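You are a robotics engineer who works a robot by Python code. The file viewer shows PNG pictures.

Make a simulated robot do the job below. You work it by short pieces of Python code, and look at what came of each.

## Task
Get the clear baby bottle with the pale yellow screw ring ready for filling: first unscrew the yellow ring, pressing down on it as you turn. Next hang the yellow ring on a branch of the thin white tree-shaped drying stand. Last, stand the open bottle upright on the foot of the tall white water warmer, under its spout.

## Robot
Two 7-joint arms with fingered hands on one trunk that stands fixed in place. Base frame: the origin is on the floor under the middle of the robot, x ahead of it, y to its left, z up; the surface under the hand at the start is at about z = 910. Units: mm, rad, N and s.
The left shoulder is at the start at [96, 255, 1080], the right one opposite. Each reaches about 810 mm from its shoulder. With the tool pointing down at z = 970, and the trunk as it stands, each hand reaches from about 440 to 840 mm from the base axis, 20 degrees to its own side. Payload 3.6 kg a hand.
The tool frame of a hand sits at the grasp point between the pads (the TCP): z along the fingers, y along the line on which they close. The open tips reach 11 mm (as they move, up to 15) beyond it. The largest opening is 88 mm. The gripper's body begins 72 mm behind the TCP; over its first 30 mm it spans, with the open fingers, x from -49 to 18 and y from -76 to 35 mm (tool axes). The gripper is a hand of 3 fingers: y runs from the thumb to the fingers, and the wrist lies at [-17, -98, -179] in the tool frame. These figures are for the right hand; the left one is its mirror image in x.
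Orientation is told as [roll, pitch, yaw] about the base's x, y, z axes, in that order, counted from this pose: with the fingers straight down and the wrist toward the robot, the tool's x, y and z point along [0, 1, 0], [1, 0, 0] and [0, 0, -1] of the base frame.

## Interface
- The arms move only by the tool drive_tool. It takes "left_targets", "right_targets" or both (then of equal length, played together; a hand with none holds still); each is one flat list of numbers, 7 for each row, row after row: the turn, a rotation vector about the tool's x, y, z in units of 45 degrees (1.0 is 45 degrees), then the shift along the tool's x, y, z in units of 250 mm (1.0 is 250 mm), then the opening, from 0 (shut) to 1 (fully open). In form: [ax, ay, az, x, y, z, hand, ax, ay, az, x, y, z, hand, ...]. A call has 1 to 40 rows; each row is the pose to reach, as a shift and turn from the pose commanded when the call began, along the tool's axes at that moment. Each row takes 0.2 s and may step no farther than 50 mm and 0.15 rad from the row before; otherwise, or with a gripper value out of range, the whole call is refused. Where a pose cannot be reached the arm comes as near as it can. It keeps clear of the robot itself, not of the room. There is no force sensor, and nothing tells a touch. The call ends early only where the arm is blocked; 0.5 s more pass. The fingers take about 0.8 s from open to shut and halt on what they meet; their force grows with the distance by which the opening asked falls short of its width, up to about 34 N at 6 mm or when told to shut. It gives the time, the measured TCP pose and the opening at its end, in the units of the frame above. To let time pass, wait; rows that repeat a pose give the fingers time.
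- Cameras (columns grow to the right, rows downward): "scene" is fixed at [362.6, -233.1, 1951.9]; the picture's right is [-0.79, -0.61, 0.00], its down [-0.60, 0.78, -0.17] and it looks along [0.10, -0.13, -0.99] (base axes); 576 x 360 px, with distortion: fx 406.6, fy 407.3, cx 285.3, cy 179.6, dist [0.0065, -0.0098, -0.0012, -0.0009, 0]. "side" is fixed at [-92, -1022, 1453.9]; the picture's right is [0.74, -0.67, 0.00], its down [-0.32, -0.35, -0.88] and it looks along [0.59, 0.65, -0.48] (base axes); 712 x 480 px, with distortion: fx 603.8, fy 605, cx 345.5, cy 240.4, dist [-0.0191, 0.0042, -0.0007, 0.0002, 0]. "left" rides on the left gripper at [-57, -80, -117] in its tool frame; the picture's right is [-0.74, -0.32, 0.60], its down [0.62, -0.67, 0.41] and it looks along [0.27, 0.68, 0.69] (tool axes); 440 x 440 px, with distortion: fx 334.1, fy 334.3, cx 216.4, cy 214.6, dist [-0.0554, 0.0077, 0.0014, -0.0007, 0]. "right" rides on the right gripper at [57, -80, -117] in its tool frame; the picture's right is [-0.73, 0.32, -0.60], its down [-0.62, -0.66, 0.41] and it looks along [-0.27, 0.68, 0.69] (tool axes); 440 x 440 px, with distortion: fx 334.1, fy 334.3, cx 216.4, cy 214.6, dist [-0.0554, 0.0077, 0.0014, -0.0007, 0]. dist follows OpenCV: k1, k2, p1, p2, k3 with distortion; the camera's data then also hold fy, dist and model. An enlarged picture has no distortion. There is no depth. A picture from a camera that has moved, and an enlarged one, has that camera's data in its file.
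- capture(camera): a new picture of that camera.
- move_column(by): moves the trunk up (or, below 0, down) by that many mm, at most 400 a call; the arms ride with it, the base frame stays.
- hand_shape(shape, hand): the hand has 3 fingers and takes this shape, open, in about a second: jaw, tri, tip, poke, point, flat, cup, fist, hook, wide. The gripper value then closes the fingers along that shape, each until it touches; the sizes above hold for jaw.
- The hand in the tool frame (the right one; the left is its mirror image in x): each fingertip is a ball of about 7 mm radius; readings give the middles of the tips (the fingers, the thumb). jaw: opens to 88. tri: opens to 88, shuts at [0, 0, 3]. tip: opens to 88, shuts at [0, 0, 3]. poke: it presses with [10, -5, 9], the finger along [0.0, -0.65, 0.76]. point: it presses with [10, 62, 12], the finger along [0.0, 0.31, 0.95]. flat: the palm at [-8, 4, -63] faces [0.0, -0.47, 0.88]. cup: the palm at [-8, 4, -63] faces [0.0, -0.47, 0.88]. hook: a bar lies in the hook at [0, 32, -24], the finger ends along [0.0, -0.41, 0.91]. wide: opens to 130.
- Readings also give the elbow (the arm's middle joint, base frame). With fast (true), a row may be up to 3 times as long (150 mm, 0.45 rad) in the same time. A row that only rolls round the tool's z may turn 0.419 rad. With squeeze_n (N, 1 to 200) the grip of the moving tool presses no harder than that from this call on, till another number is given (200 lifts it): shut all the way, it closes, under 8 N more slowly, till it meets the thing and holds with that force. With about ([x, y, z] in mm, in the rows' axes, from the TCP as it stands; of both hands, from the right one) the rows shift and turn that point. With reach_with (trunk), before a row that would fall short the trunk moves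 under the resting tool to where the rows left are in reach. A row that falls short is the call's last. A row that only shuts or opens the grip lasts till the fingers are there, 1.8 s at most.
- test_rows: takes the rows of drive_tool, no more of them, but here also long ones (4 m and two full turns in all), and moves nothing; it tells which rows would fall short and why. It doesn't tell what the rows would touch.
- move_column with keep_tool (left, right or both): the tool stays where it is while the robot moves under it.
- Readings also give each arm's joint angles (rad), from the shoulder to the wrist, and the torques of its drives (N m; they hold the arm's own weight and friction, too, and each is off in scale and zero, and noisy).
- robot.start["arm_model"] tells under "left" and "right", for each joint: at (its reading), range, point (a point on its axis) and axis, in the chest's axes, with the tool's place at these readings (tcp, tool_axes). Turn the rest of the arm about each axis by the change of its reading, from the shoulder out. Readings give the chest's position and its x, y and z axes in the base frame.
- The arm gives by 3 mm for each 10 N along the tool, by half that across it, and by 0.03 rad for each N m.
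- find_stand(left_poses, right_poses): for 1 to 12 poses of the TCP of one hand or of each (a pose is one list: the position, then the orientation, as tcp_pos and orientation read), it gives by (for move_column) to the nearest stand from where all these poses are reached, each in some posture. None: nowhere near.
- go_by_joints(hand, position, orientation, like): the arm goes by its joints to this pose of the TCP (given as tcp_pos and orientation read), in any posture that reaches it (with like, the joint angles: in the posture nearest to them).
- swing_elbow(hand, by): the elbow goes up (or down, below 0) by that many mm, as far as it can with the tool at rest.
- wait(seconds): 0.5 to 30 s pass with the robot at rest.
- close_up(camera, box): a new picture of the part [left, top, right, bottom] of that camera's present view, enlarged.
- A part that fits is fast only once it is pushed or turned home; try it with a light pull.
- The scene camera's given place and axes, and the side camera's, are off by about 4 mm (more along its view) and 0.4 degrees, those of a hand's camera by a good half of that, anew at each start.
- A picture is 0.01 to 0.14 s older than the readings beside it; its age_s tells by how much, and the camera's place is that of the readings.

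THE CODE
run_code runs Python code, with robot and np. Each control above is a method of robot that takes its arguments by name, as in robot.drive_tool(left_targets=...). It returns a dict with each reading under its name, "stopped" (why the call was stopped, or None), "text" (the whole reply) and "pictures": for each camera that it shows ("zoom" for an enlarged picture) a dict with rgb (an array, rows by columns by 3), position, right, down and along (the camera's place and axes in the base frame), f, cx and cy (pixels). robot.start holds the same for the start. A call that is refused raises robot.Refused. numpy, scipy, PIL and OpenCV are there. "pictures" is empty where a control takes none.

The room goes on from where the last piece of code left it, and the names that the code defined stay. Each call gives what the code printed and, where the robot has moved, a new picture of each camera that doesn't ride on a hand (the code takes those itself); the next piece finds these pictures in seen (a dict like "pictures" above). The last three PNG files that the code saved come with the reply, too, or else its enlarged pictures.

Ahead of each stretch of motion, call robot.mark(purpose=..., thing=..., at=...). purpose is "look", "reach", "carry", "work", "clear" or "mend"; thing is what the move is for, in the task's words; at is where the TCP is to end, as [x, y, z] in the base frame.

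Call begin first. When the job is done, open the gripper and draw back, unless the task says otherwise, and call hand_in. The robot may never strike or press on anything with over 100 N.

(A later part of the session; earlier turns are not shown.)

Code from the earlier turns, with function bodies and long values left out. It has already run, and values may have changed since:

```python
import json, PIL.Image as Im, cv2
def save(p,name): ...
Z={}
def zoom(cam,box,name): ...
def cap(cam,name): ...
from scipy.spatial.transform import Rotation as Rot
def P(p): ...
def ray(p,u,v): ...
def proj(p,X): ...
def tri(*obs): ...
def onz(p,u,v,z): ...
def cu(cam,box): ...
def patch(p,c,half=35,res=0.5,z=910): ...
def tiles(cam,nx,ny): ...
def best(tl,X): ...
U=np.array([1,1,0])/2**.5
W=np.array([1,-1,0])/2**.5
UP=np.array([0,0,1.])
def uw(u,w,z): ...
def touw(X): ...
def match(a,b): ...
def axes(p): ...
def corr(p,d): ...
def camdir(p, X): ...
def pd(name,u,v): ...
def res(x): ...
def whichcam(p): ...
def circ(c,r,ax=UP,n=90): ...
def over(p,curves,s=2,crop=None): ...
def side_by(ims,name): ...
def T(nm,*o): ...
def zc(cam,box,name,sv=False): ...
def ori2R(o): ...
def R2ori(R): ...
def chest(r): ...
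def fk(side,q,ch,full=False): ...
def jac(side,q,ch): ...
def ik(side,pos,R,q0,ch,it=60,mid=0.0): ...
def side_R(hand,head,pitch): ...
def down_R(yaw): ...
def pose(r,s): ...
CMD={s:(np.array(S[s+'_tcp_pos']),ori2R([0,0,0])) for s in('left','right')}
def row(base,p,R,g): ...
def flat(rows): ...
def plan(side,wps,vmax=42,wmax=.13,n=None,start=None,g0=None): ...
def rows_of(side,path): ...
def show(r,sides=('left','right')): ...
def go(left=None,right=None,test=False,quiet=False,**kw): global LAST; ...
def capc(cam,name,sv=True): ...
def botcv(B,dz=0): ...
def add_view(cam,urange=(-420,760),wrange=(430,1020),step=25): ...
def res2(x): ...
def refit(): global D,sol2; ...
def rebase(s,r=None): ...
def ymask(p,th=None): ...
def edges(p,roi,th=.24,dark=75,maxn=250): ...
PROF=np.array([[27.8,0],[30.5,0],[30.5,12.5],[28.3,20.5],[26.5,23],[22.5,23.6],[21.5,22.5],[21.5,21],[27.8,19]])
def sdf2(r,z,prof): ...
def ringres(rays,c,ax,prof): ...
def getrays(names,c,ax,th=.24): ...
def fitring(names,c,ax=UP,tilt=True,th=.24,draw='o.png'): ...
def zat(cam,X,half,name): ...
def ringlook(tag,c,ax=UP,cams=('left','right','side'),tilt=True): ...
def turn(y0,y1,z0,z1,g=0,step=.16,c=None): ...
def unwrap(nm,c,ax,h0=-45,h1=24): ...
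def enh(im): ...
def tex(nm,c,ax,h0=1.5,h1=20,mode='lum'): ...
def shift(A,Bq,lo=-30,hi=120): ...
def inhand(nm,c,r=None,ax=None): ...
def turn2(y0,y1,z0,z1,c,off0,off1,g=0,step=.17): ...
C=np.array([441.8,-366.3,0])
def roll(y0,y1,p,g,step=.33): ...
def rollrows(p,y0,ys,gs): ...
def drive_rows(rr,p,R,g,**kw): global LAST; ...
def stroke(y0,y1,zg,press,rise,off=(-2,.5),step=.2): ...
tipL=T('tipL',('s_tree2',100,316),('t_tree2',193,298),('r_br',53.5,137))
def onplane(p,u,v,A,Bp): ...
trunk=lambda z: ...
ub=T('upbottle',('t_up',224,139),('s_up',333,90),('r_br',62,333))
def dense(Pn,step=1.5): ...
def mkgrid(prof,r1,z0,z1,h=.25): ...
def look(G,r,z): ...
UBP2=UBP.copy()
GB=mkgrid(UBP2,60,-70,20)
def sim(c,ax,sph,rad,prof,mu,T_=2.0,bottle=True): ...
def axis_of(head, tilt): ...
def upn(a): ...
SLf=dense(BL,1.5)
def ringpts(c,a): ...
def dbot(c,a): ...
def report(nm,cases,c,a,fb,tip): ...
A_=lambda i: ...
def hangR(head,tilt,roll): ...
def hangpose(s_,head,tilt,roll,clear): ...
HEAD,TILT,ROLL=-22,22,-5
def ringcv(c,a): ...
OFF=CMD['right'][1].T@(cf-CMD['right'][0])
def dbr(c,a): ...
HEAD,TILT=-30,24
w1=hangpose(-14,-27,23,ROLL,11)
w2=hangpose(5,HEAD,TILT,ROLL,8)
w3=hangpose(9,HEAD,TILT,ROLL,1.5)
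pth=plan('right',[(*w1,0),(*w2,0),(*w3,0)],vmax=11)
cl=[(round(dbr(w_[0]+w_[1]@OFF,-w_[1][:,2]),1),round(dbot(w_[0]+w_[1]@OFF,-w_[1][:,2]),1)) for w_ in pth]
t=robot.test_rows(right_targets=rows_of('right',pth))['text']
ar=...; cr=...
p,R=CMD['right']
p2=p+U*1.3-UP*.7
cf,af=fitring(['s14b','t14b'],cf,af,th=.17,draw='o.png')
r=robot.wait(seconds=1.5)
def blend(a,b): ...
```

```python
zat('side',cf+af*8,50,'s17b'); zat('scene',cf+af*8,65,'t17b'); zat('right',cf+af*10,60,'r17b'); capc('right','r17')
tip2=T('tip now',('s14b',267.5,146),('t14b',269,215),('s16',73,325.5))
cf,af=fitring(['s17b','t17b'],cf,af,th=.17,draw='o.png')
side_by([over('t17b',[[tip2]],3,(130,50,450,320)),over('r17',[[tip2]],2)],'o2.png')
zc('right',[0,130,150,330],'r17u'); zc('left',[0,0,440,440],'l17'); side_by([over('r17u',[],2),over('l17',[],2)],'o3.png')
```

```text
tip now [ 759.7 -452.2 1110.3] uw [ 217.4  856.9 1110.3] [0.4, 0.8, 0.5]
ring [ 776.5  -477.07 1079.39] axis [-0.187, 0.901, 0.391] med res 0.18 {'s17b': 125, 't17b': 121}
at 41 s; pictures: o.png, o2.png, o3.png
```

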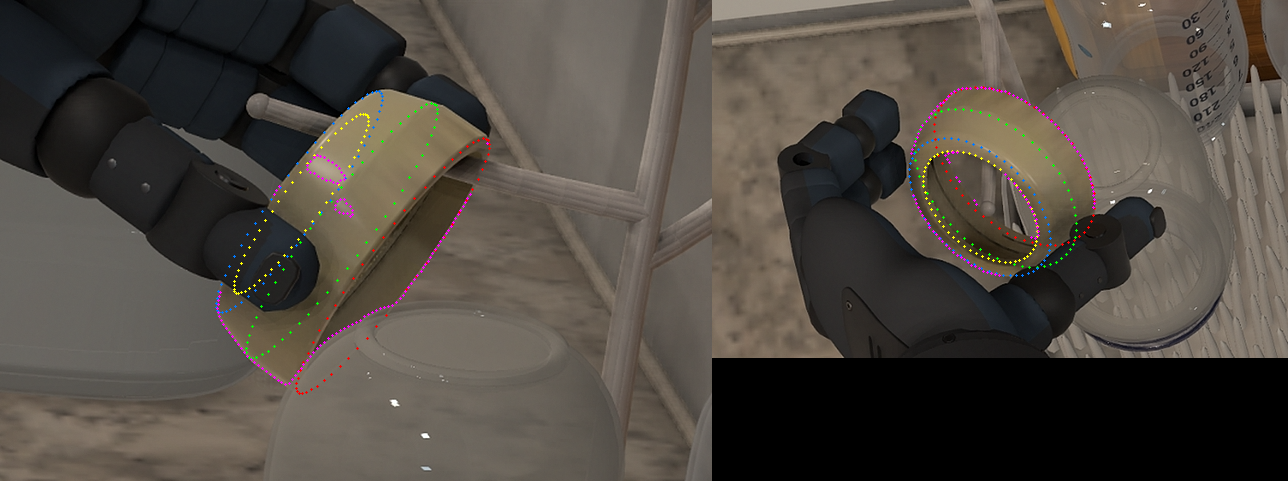

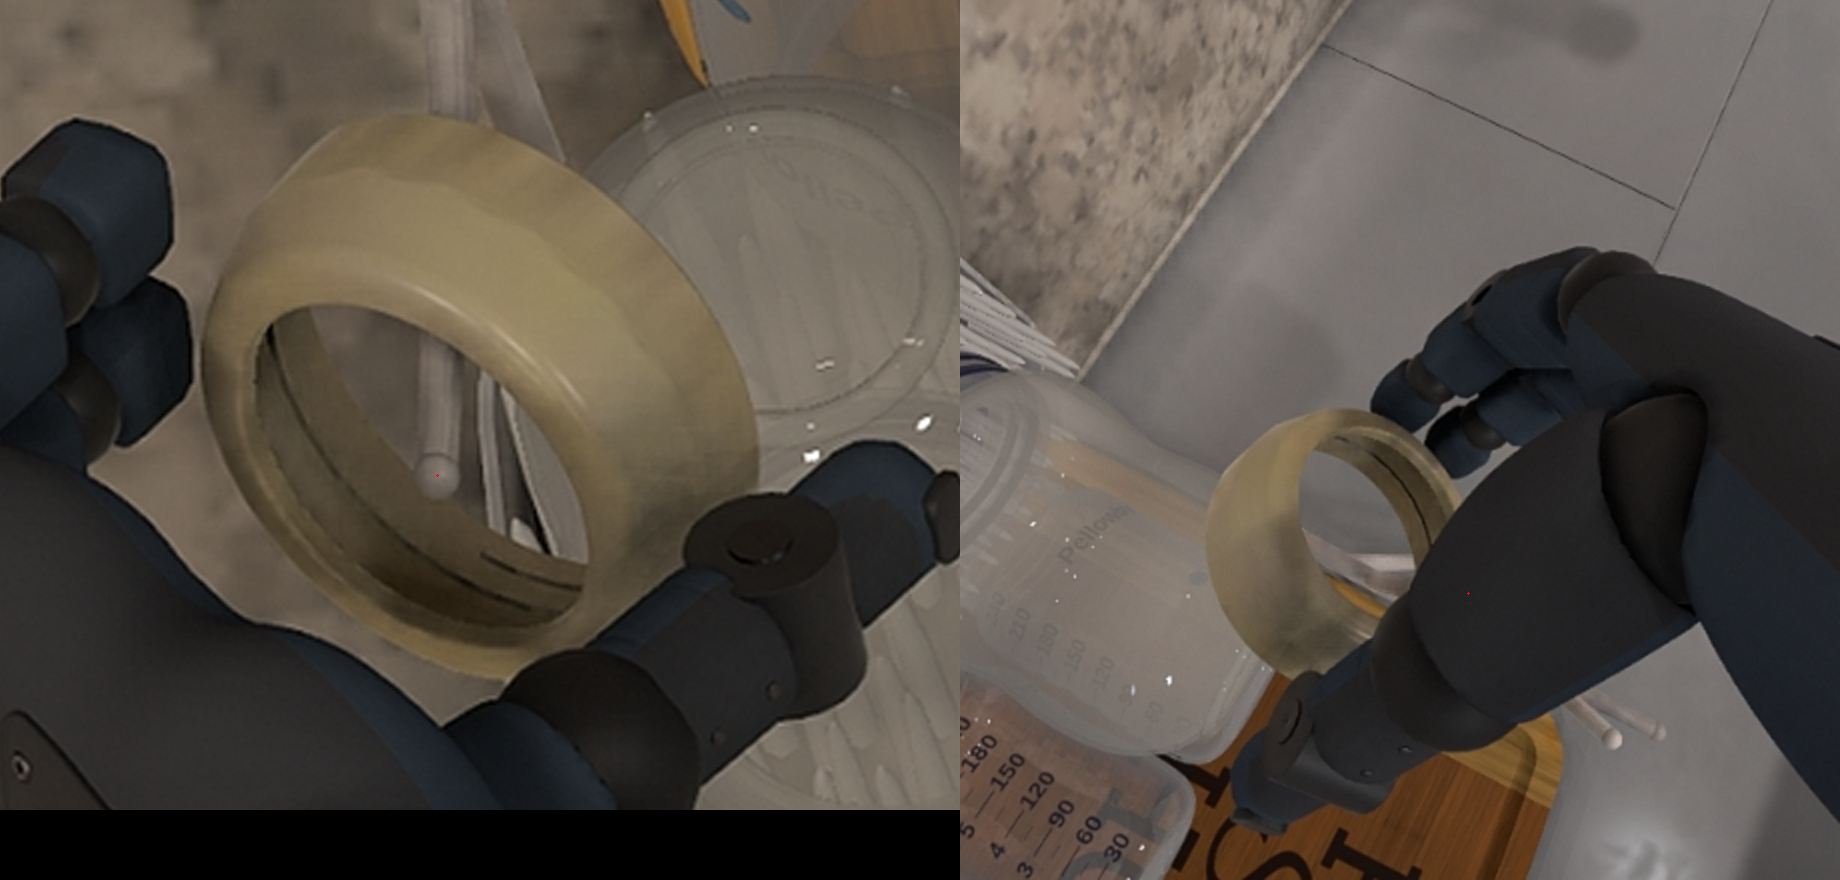

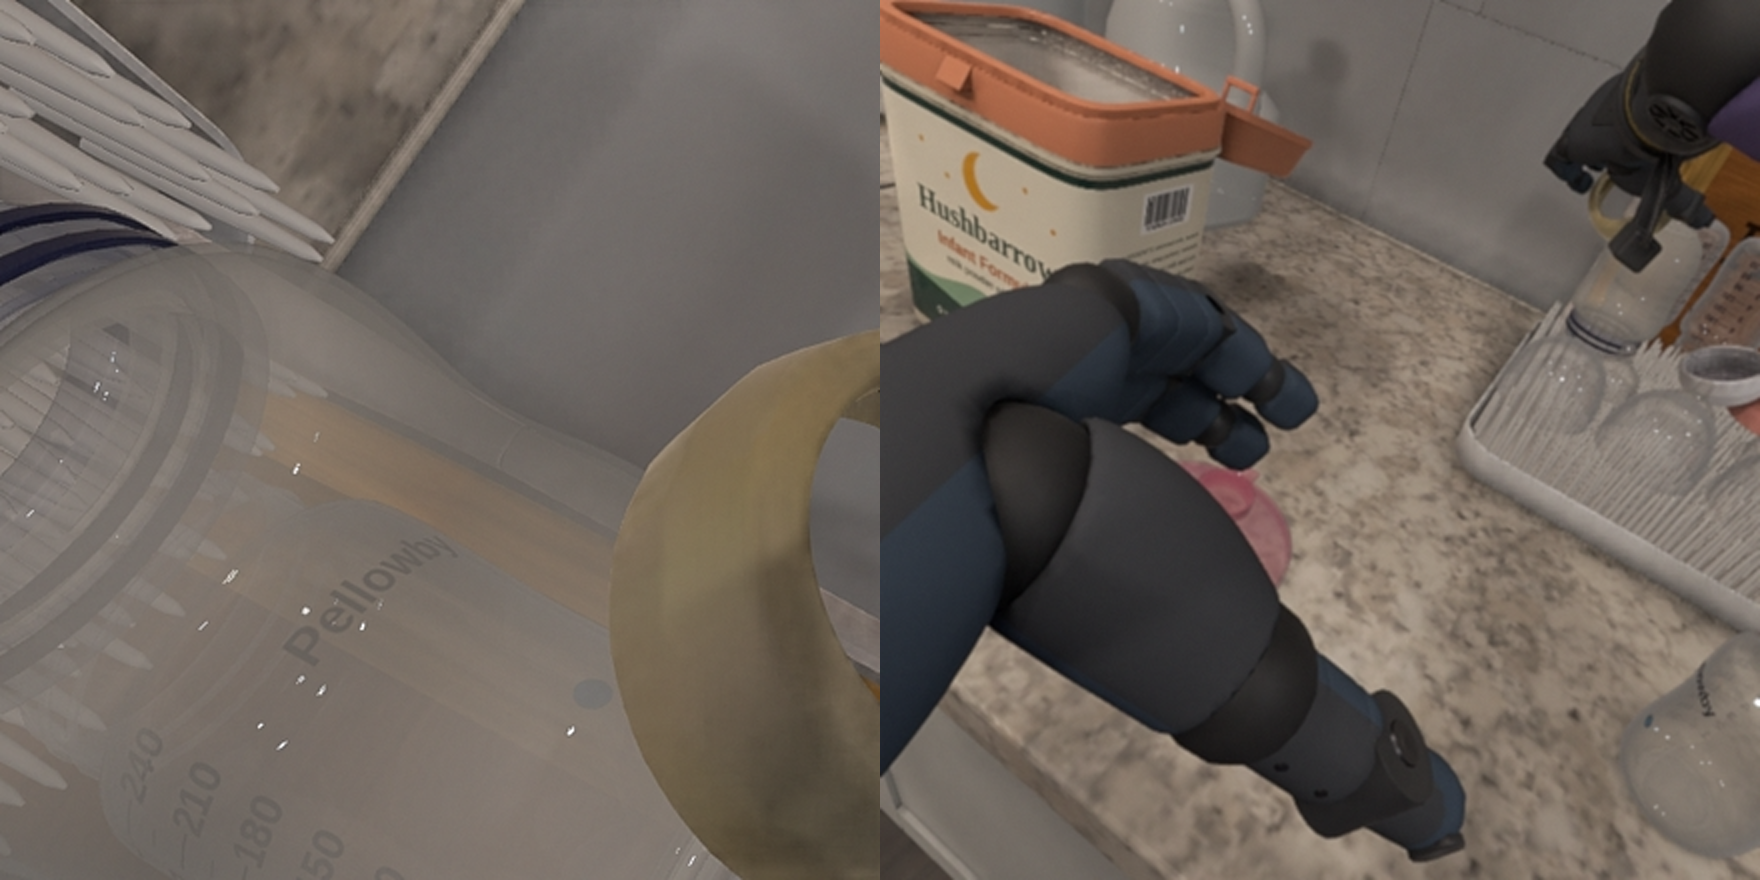

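```python
crop=(360,200,480,440)
side_by([over('s_up',[],4,crop),over('s16u',[],4,crop),cv2.resize(blend('s_up','s16u')[200:440,360:480],None,fx=4,fy=4,interpolation=cv2.INTER_CUBIC)],'o.png')
def stretch(im):
    im=im.astype(np.float32); lo,hi=np.percentile(im,[1,99]); return np.clip((im-lo)/(hi-lo)*255,0,255).astype(np.uint8)
zc('left',[370,110,440,180],'l17u'); 
side_by([stretch(over('r_up',[],3,(80,150,330,360))),stretch(over('l17u',[],1))],'o2.png')
zc('right',[0,160,100,260],'r17v'); side_by([stretch(over('r17v',[],2))],'o3.png')
T('joint',('s_up',427,232),('r_up',255,197))
for z in(955,965,975): print(touw(onz('s_up',418,392,z)))
```

```text
joint [ 815.  -512.  1013.7] uw [ 214.3  938.3 1013.7] [0.3, 0.3]
[213.8 944.1 955. ]
[193.8 938.3 965. ]
[173.9 932.5 975. ]
at 41 s; pictures: o.png, o2.png, o3.png
```

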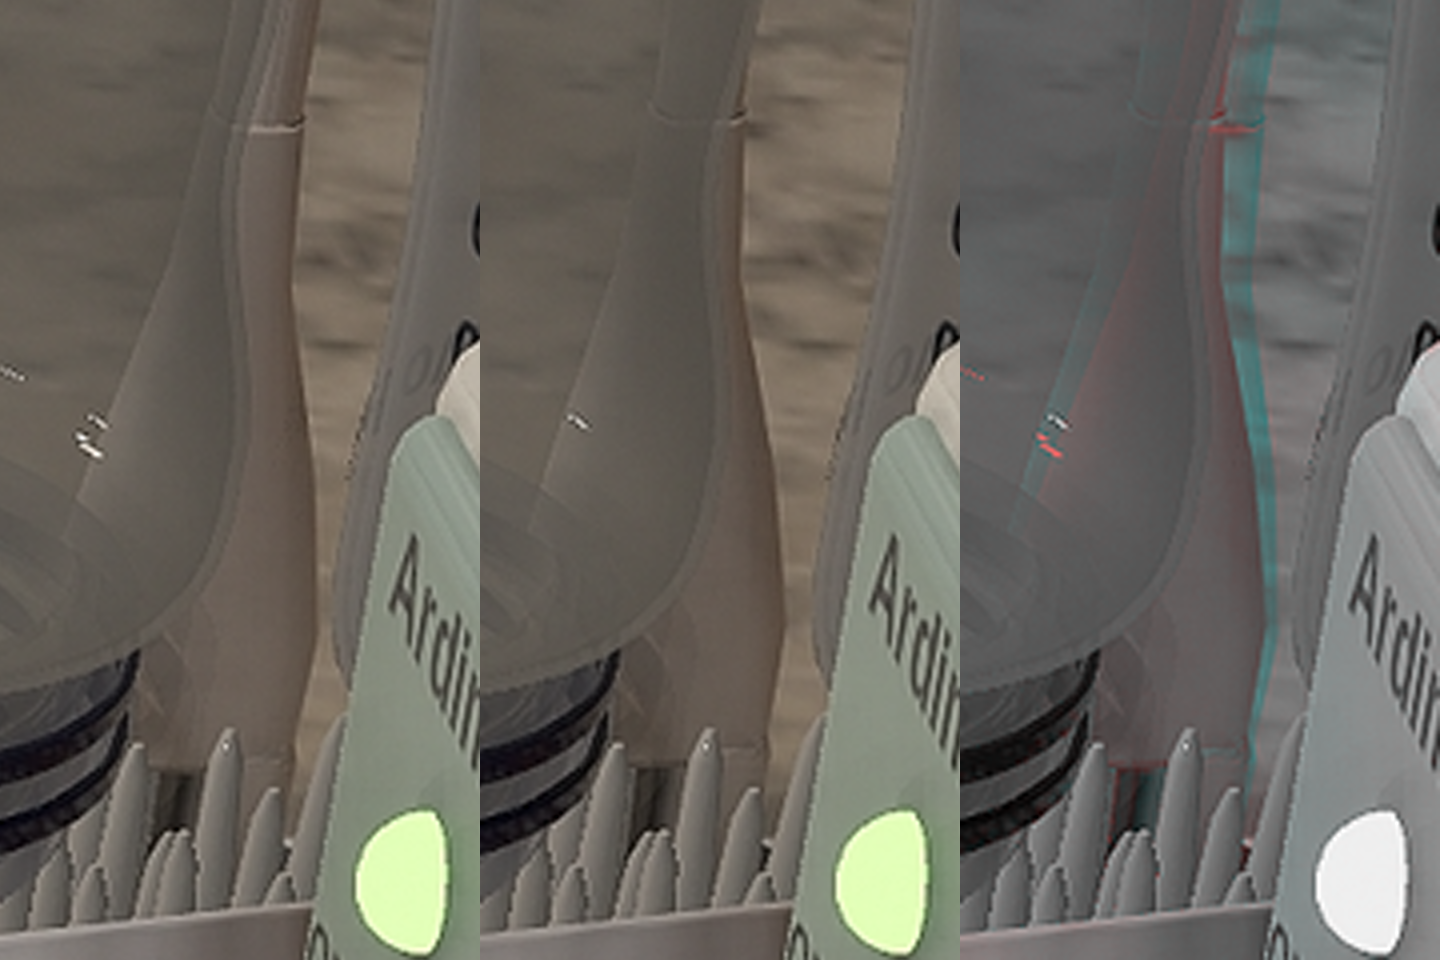

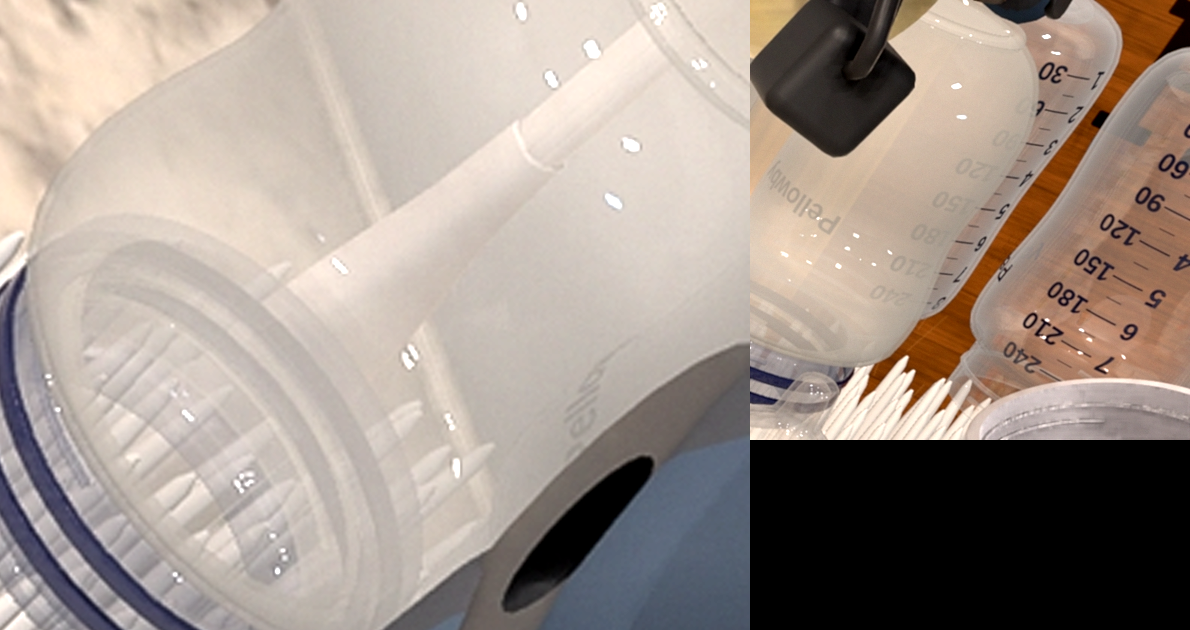

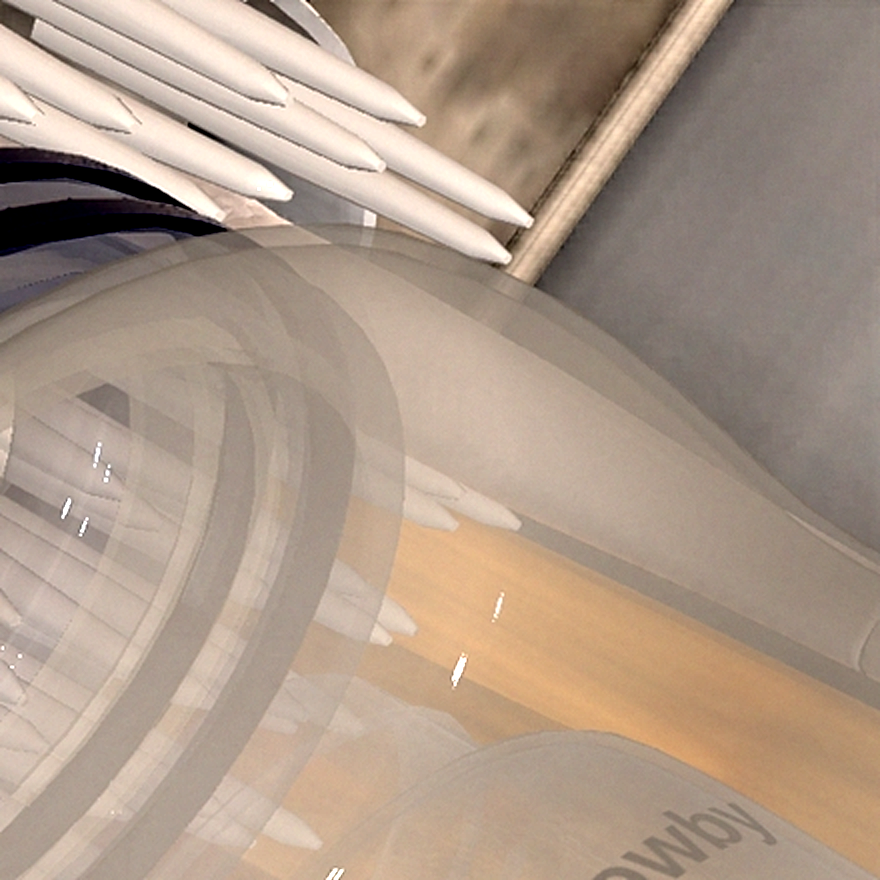

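```python
ang=0.052; piv=uw(214,932,950)
Rt=Rot.from_rotvec(np.cross(UP,-W+.12*U)/np.linalg.norm(-W+.12*U)*ang).as_matrix()
SL2=(SLf-piv)@Rt.T+piv; print(touw(SL2[0]),touw(tip2)); SL2+=tip2-SL2[0]
q=SL2-cf; z=q@af; d=sdf2(np.sqrt(np.maximum((q*q).sum(1)-z*z,0)),z,PROF)-2.8; i=d.argmin(); A=SL2[i]+UP*2.8; print('branch contact',touw(A),'gap',d[i].round(1),'from tip',i*1.5)
pts=np.vstack([circ(cf+af*h,r_,af,180) for r_,h in[(30.5,0),(27.8,0),(30.5,6),(30.5,12.5)]]); q=pts-ub; rr_=np.hypot(q[:,0],q[:,1]); dd=sdf2(rr_,q[:,2],UBP2); j=dd.argmin(); Bc=pts[j]
_,g1,g2=look(GB,rr_[j:j+1]+1,q[j:j+1,2]+1); nB=np.r_[g1[0]*q[j,:2]/rr_[j],g2[0]]; ab=(A-Bc)/np.linalg.norm(A-Bc)
print('bottle contact',touw(Bc),dd[j].round(1),'normal',np.round([nB@U,nB@W,nB[2]],2),'angle to BA',np.degrees(np.arccos(nB@ab/np.linalg.norm(nB))))
for h in(11,12,13): print('CoM',touw(cf+af*h))
print('near-contact arc',[tuple(touw(x)) for x in pts[:180][dd[:180]<.5][::3]])
# free-hanging reference with this branch pose
sph=np.vstack([SL2]); rad=np.full(len(sph),2.7); rad[0]=3
mus=np.array([.2,.3,.4,.6,.9]); c,a,fb=sim(np.repeat([cf+U*.4+UP*.4],5,0),np.repeat([af],5,0),sph,rad,PROF,mus,1.5)
for m,cc,aa,f in zip(mus,c,a,fb): print(m,touw(cc),np.round([aa@U,aa@W,aa[2]],2),'Fb',f.round(2),'gap',dbot(cc,aa).round(1))
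print('seen',touw(cf),np.round([af@U,af@W,af[2]],2))
```

```text
[ 217.9  856.3 1110. ] [ 217.4  856.9 1110.3]
branch contact [ 216.4  874.2 1108. ] gap -0.3 from tip 18.0
bottle contact [ 199.9  869.3 1060.9] -0.8 normal [ 0.5  -0.67  0.55] angle to BA 51.78017384027611
CoM [ 217.3  877.9 1083.7]
CoM [ 217.8  877.2 1084.1]
CoM [ 218.3  876.4 1084.5]
near-contact arc [(np.float64(203.0), np.float64(868.8), np.float64(1056.1)), (np.float64(200.4), np.float64(868.0), np.float64(1057.8)), (np.float64(198.0), np.float64(867.5), np.float64(1059.8)), (np.float64(195.7), np.float64(867.1), np.float64(1062.1)), (np.float64(193.6), np.float64(866.9), np.float64(1064.5))]
0.2 [ 210.8  886.9 1078.3] [ 0.52 -0.74  0.43] Fb 0.2 gap -0.3
0.3 [ 210.6  886.3 1078.4] [ 0.51 -0.75  0.43] Fb 0.11 gap -0.3
0.4 [ 208.4  885.3 1079.6] [ 0.57 -0.73  0.37] Fb 0.0 gap -0.0
0.6 [ 208.7  884.9 1079.8] [ 0.55 -0.75  0.37] Fb 0.0 gap -0.0
0.9 [ 208.5  884.7 1079.7] [ 0.57 -0.74  0.37] Fb 0.0 gap 0.3
seen [ 211.7  886.4 1079.4] [ 0.5  -0.77  0.39]
at 41 s; pictures: none, as the robot has not moved
```

```python
p,R=CMD['right']; pg=cf-R@OFF; print(touw(pg-p))
dirb=(SL2[3]-SL2[12]); dirb/=np.linalg.norm(dirb); print(dirb@U,dirb@W,dirb[2])
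robot.mark(purpose='mend',thing='yellow ring: ease it along the branch, clear of the upturned bottle',at=[float(x) for x in pg+dirb*8.5])
r=go(right=[((p+pg)/2,R,.84),(pg,R,.76),(pg,R,0)],squeeze_n=4); print(r['right_fingertips'])
def state(tag,c,a):
    zat('side',c+a*8,50,'s%sb'%tag); zat('scene',c+a*8,65,'t%sb'%tag); zc('side',[480,85,600,165],'s%s'%tag)
    c,a=fitring(['s%sb'%tag,'t%sb'%tag],c,a,th=.17,draw='o.png'); print('ring',touw(c),np.round([a@U,a@W,a[2]],2),'bottle gap',dbot(c,a).round(1),'tip h',((tip2-c)@a).round(1))
    g=lambda n:cv2.cvtColor(Z[n]['rgb'],cv2.COLOR_RGB2GRAY).astype(np.float32)
    m=cv2.matchTemplate(g('s%s'%tag)[30:110,340:470],g('s16')[50:90,370:406],cv2.TM_CCOEFF_NORMED); _,mx,_,(x,y)=cv2.minMaxLoc(m); print('top shift px (start = +40)',x-30,y-20,round(mx,2))
    return c,a
cg,ag=state('18',cf,af)
```

```text
[ 0.5  1.9 -6. ]
0.05857718592439574 -0.957679239541555 0.2818141008542468
t 43.3 stopped None chest [80.9, -0.7, 1083.6]
right [ 773.4 -468.4 1084.9] err [0.7 0.9 0.7] rot err(base) [-0.004, -0.001, 0.001] open 56.4 
   q [-0.965, 2.553, 1.079, 0.984, 0.869, -0.958, -0.061] tau [14.69, 1.13, 3.39, -2.6, -0.6, 0.28, 0.08] elbow [350.9, -408.6, 1176.3]
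[[10.0, 34.0, 4.9], [-10.0, 34.0, 3.8], [-0.6, -37.1, 2.8]]
ring [ 774.55 -477.77 1079.96] axis [-0.201, 0.898, 0.391] med res 0.17 {'s18b': 126, 't18b': 129}
ring [ 209.9  885.5 1080. ] [ 0.49 -0.78  0.39] bottle gap -0.9 tip h 37.8
top shift px (start = +40) 2 2 0.98
at 43 s; pictures: scene, side, o.png
```

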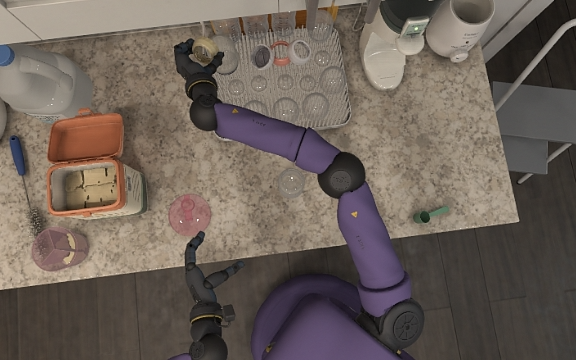

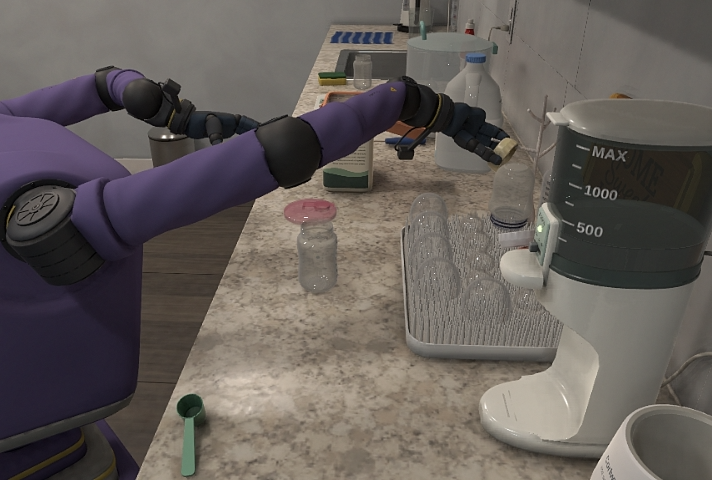

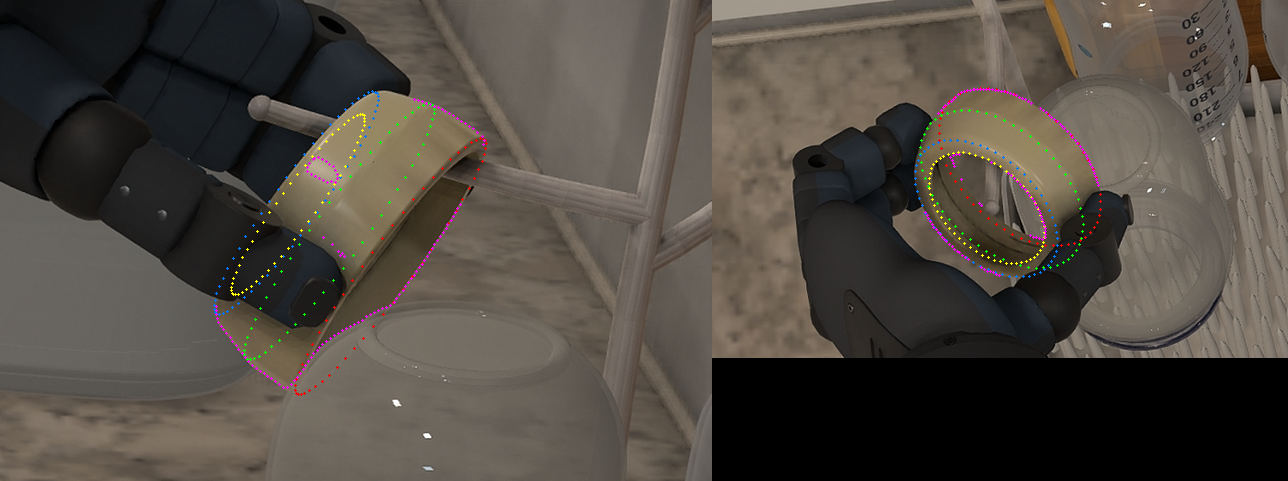

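```python
pn=pg+dirb*7.5+U*.8-UP*.3
r=go(right=[(pg+(pn-pg)*f,R,0) for f in(.3,.7,1)])
cg2,ag2=state('19',cg+pn-pg,ag)
```

```text
t 44.5 stopped None chest [80.9, -0.7, 1083.6]
right [ 768.8 -462.  1085.7] err [ 0.3  1.3 -0.3] rot err(base) [-0.004, -0.001, 0.002] open 56.4 
   q [-0.949, 2.545, 1.073, 1.03, 0.86, -0.984, -0.037] tau [14.64, 0.77, 3.29, -2.14, -0.59, 0.13, 0.16] elbow [352.0, -410.5, 1179.0]
ring [ 770.33 -471.87 1081.55] axis [-0.195, 0.897, 0.397] med res 0.11 {'s19b': 121, 't19b': 134}
ring [ 211.   878.4 1081.6] [ 0.5  -0.77  0.4 ] bottle gap 6.5 tip h 31.1
top shift px (start = +40) -1 1 0.99
at 44 s; pictures: scene, side, o.png
```

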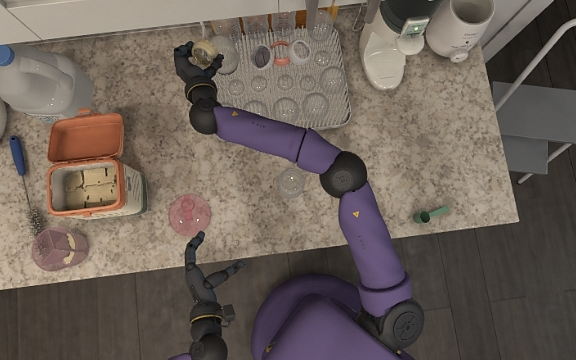

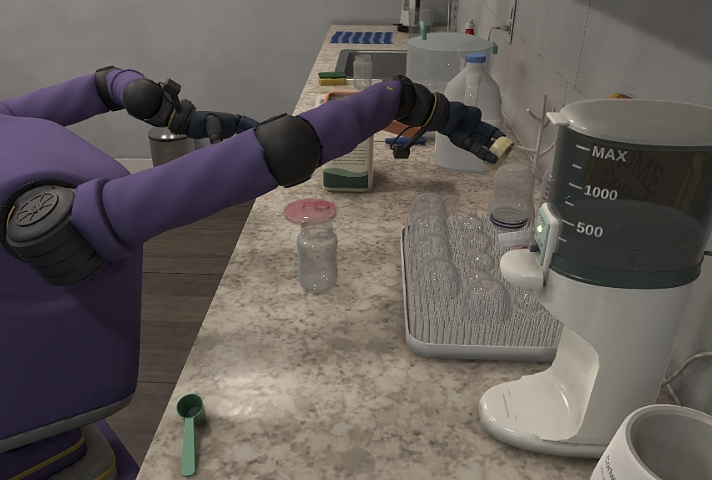

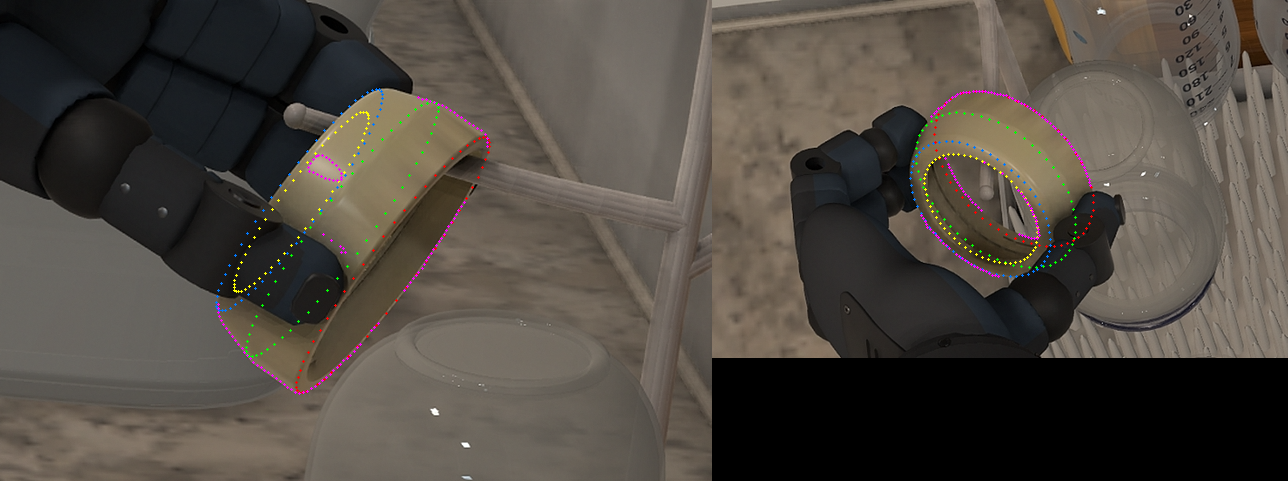

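```python
robot.mark(purpose='clear',thing='yellow ring',at=[float(x) for x in pn])
r=go(right=[(pn,R,.68),(pn,R,.76),(pn,R,.9)]); print(r['right_fingertips'])
cg3,ag3=state('20',cg2,ag2)
```

```text
t 45.8 stopped None chest [80.9, -0.7, 1083.6]
right [ 768.8 -462.2 1085.7] err [ 0.3  1.1 -0.3] rot err(base) [-0.004, -0.001, 0.001] open 80.1 
   q [-0.949, 2.545, 1.073, 1.028, 0.86, -0.984, -0.038] tau [14.63, 1.07, 3.64, -2.49, -0.6, 0.23, 0.08] elbow [352.0, -410.5, 1179.0]
[[10.2, 46.7, 3.5], [-10.1, 47.5, 3.6], [-0.1, -47.4, 1.2]]
ring [ 770.72 -473.47 1081.8 ] axis [-0.219, 0.916, 0.335] med res 0.18 {'s20b': 156, 't20b': 133}
ring [ 210.2  879.8 1081.8] [ 0.49 -0.8   0.34] bottle gap 3.1 tip h 31.5
top shift px (start = +40) 1 1 0.97
at 46 s; pictures: scene, side, o.png
```

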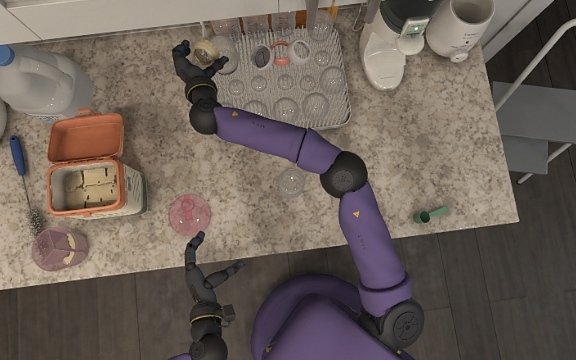

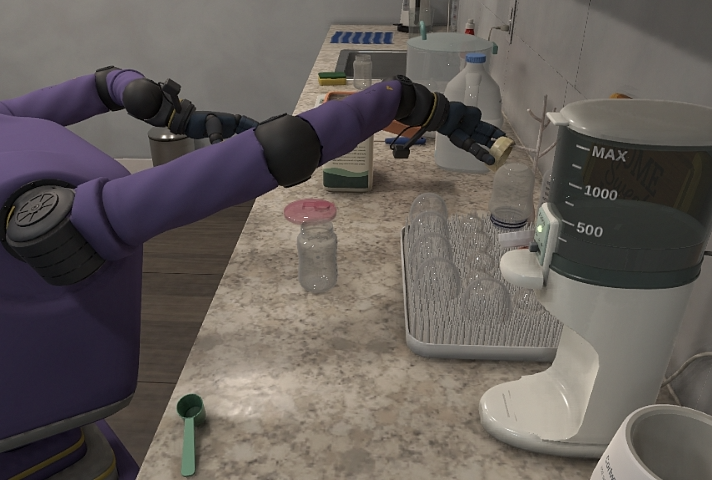

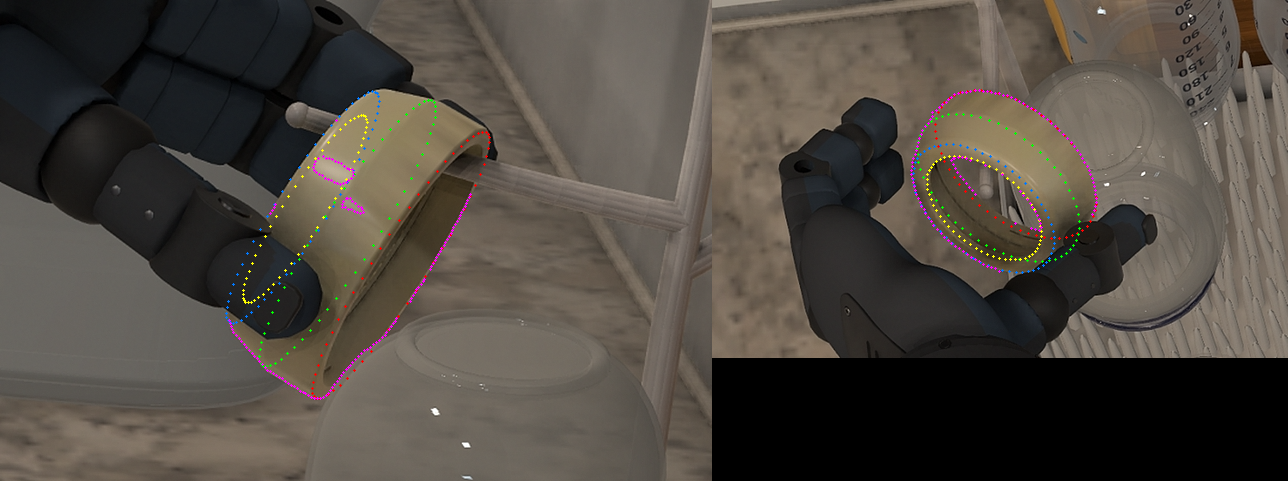

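```python
m1=T('m1',('t_warm',199,280),('s_warm2',288,327),('r_warm',66,337),('r1_w',279/3,821/3))
m2=T('m2',('t_warm',252,274),('s_warm2',299,373),('r_warm',86,398),('r1_w',390/3,849/3))
led=T('led',('t_warm',328,102),('s_tree',381,397))
sp=T('spout bottom centre',('r1_w',778/3,270/3),('r_sp',200,213))
def spcv(sp): return [circ(sp,6.5,n=30),circ(sp+[0,0,13],8.5,n=30),[sp+[0,0,-h] for h in range(0,int(sp[2]-935),4)],circ(np.r_[sp[:2],935.5],22,n=50),circ(np.r_[sp[:2],950],32.5,n=60)]
side_by([over('r1_w',spcv(sp),3,(20,0,420,350)),over('r_sp',spcv(sp),2,(120,100,360,330))],'o.png')
side_by([over('t_warm',spcv(sp),2,(110,60,380,340)),over('s_warm2',spcv(sp),2,(220,100,520,470)),over('r_warm',spcv(sp),2,(0,220,340,440))],'o2.png')
zat('side',C+[0,0,965],75,'s21'); zat('scene',C+[0,0,980],75,'t21'); zat('left',C+[0,0,970],70,'l21')
def opencv_(B): return [circ(B+[0,0,1021],25.5,n=50),circ(B+[0,0,990],32,n=50),circ(B+[0,0,930],32.5,n=50),circ(B+[0,0,911.5],20,n=50)]
side_by([over('s21',opencv_(C),2,(220,20,500,460)),over('t21',opencv_(C),2,(180,60,400,300))],'o3.png')
```

```text
m1 [ 428.6 -732.2  935.1] uw [-214.7  820.8  935.1] [0.5, 1.0, 1.4, 0.9]
m2 [ 401.1 -759.4  935.7] uw [-253.4  820.6  935.7] [0.3, 0.6, 1.1, 0.6]
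led [ 417.6 -748.2 1173. ] uw [-233.8  824.3 1173. ] [0.0, 0.0]
spout bottom centre [ 433.5 -761.3 1076.4] uw [-231.8  844.9 1076.4] [1.5, 1.5]
at 46 s; pictures: o.png, o2.png, o3.png
```

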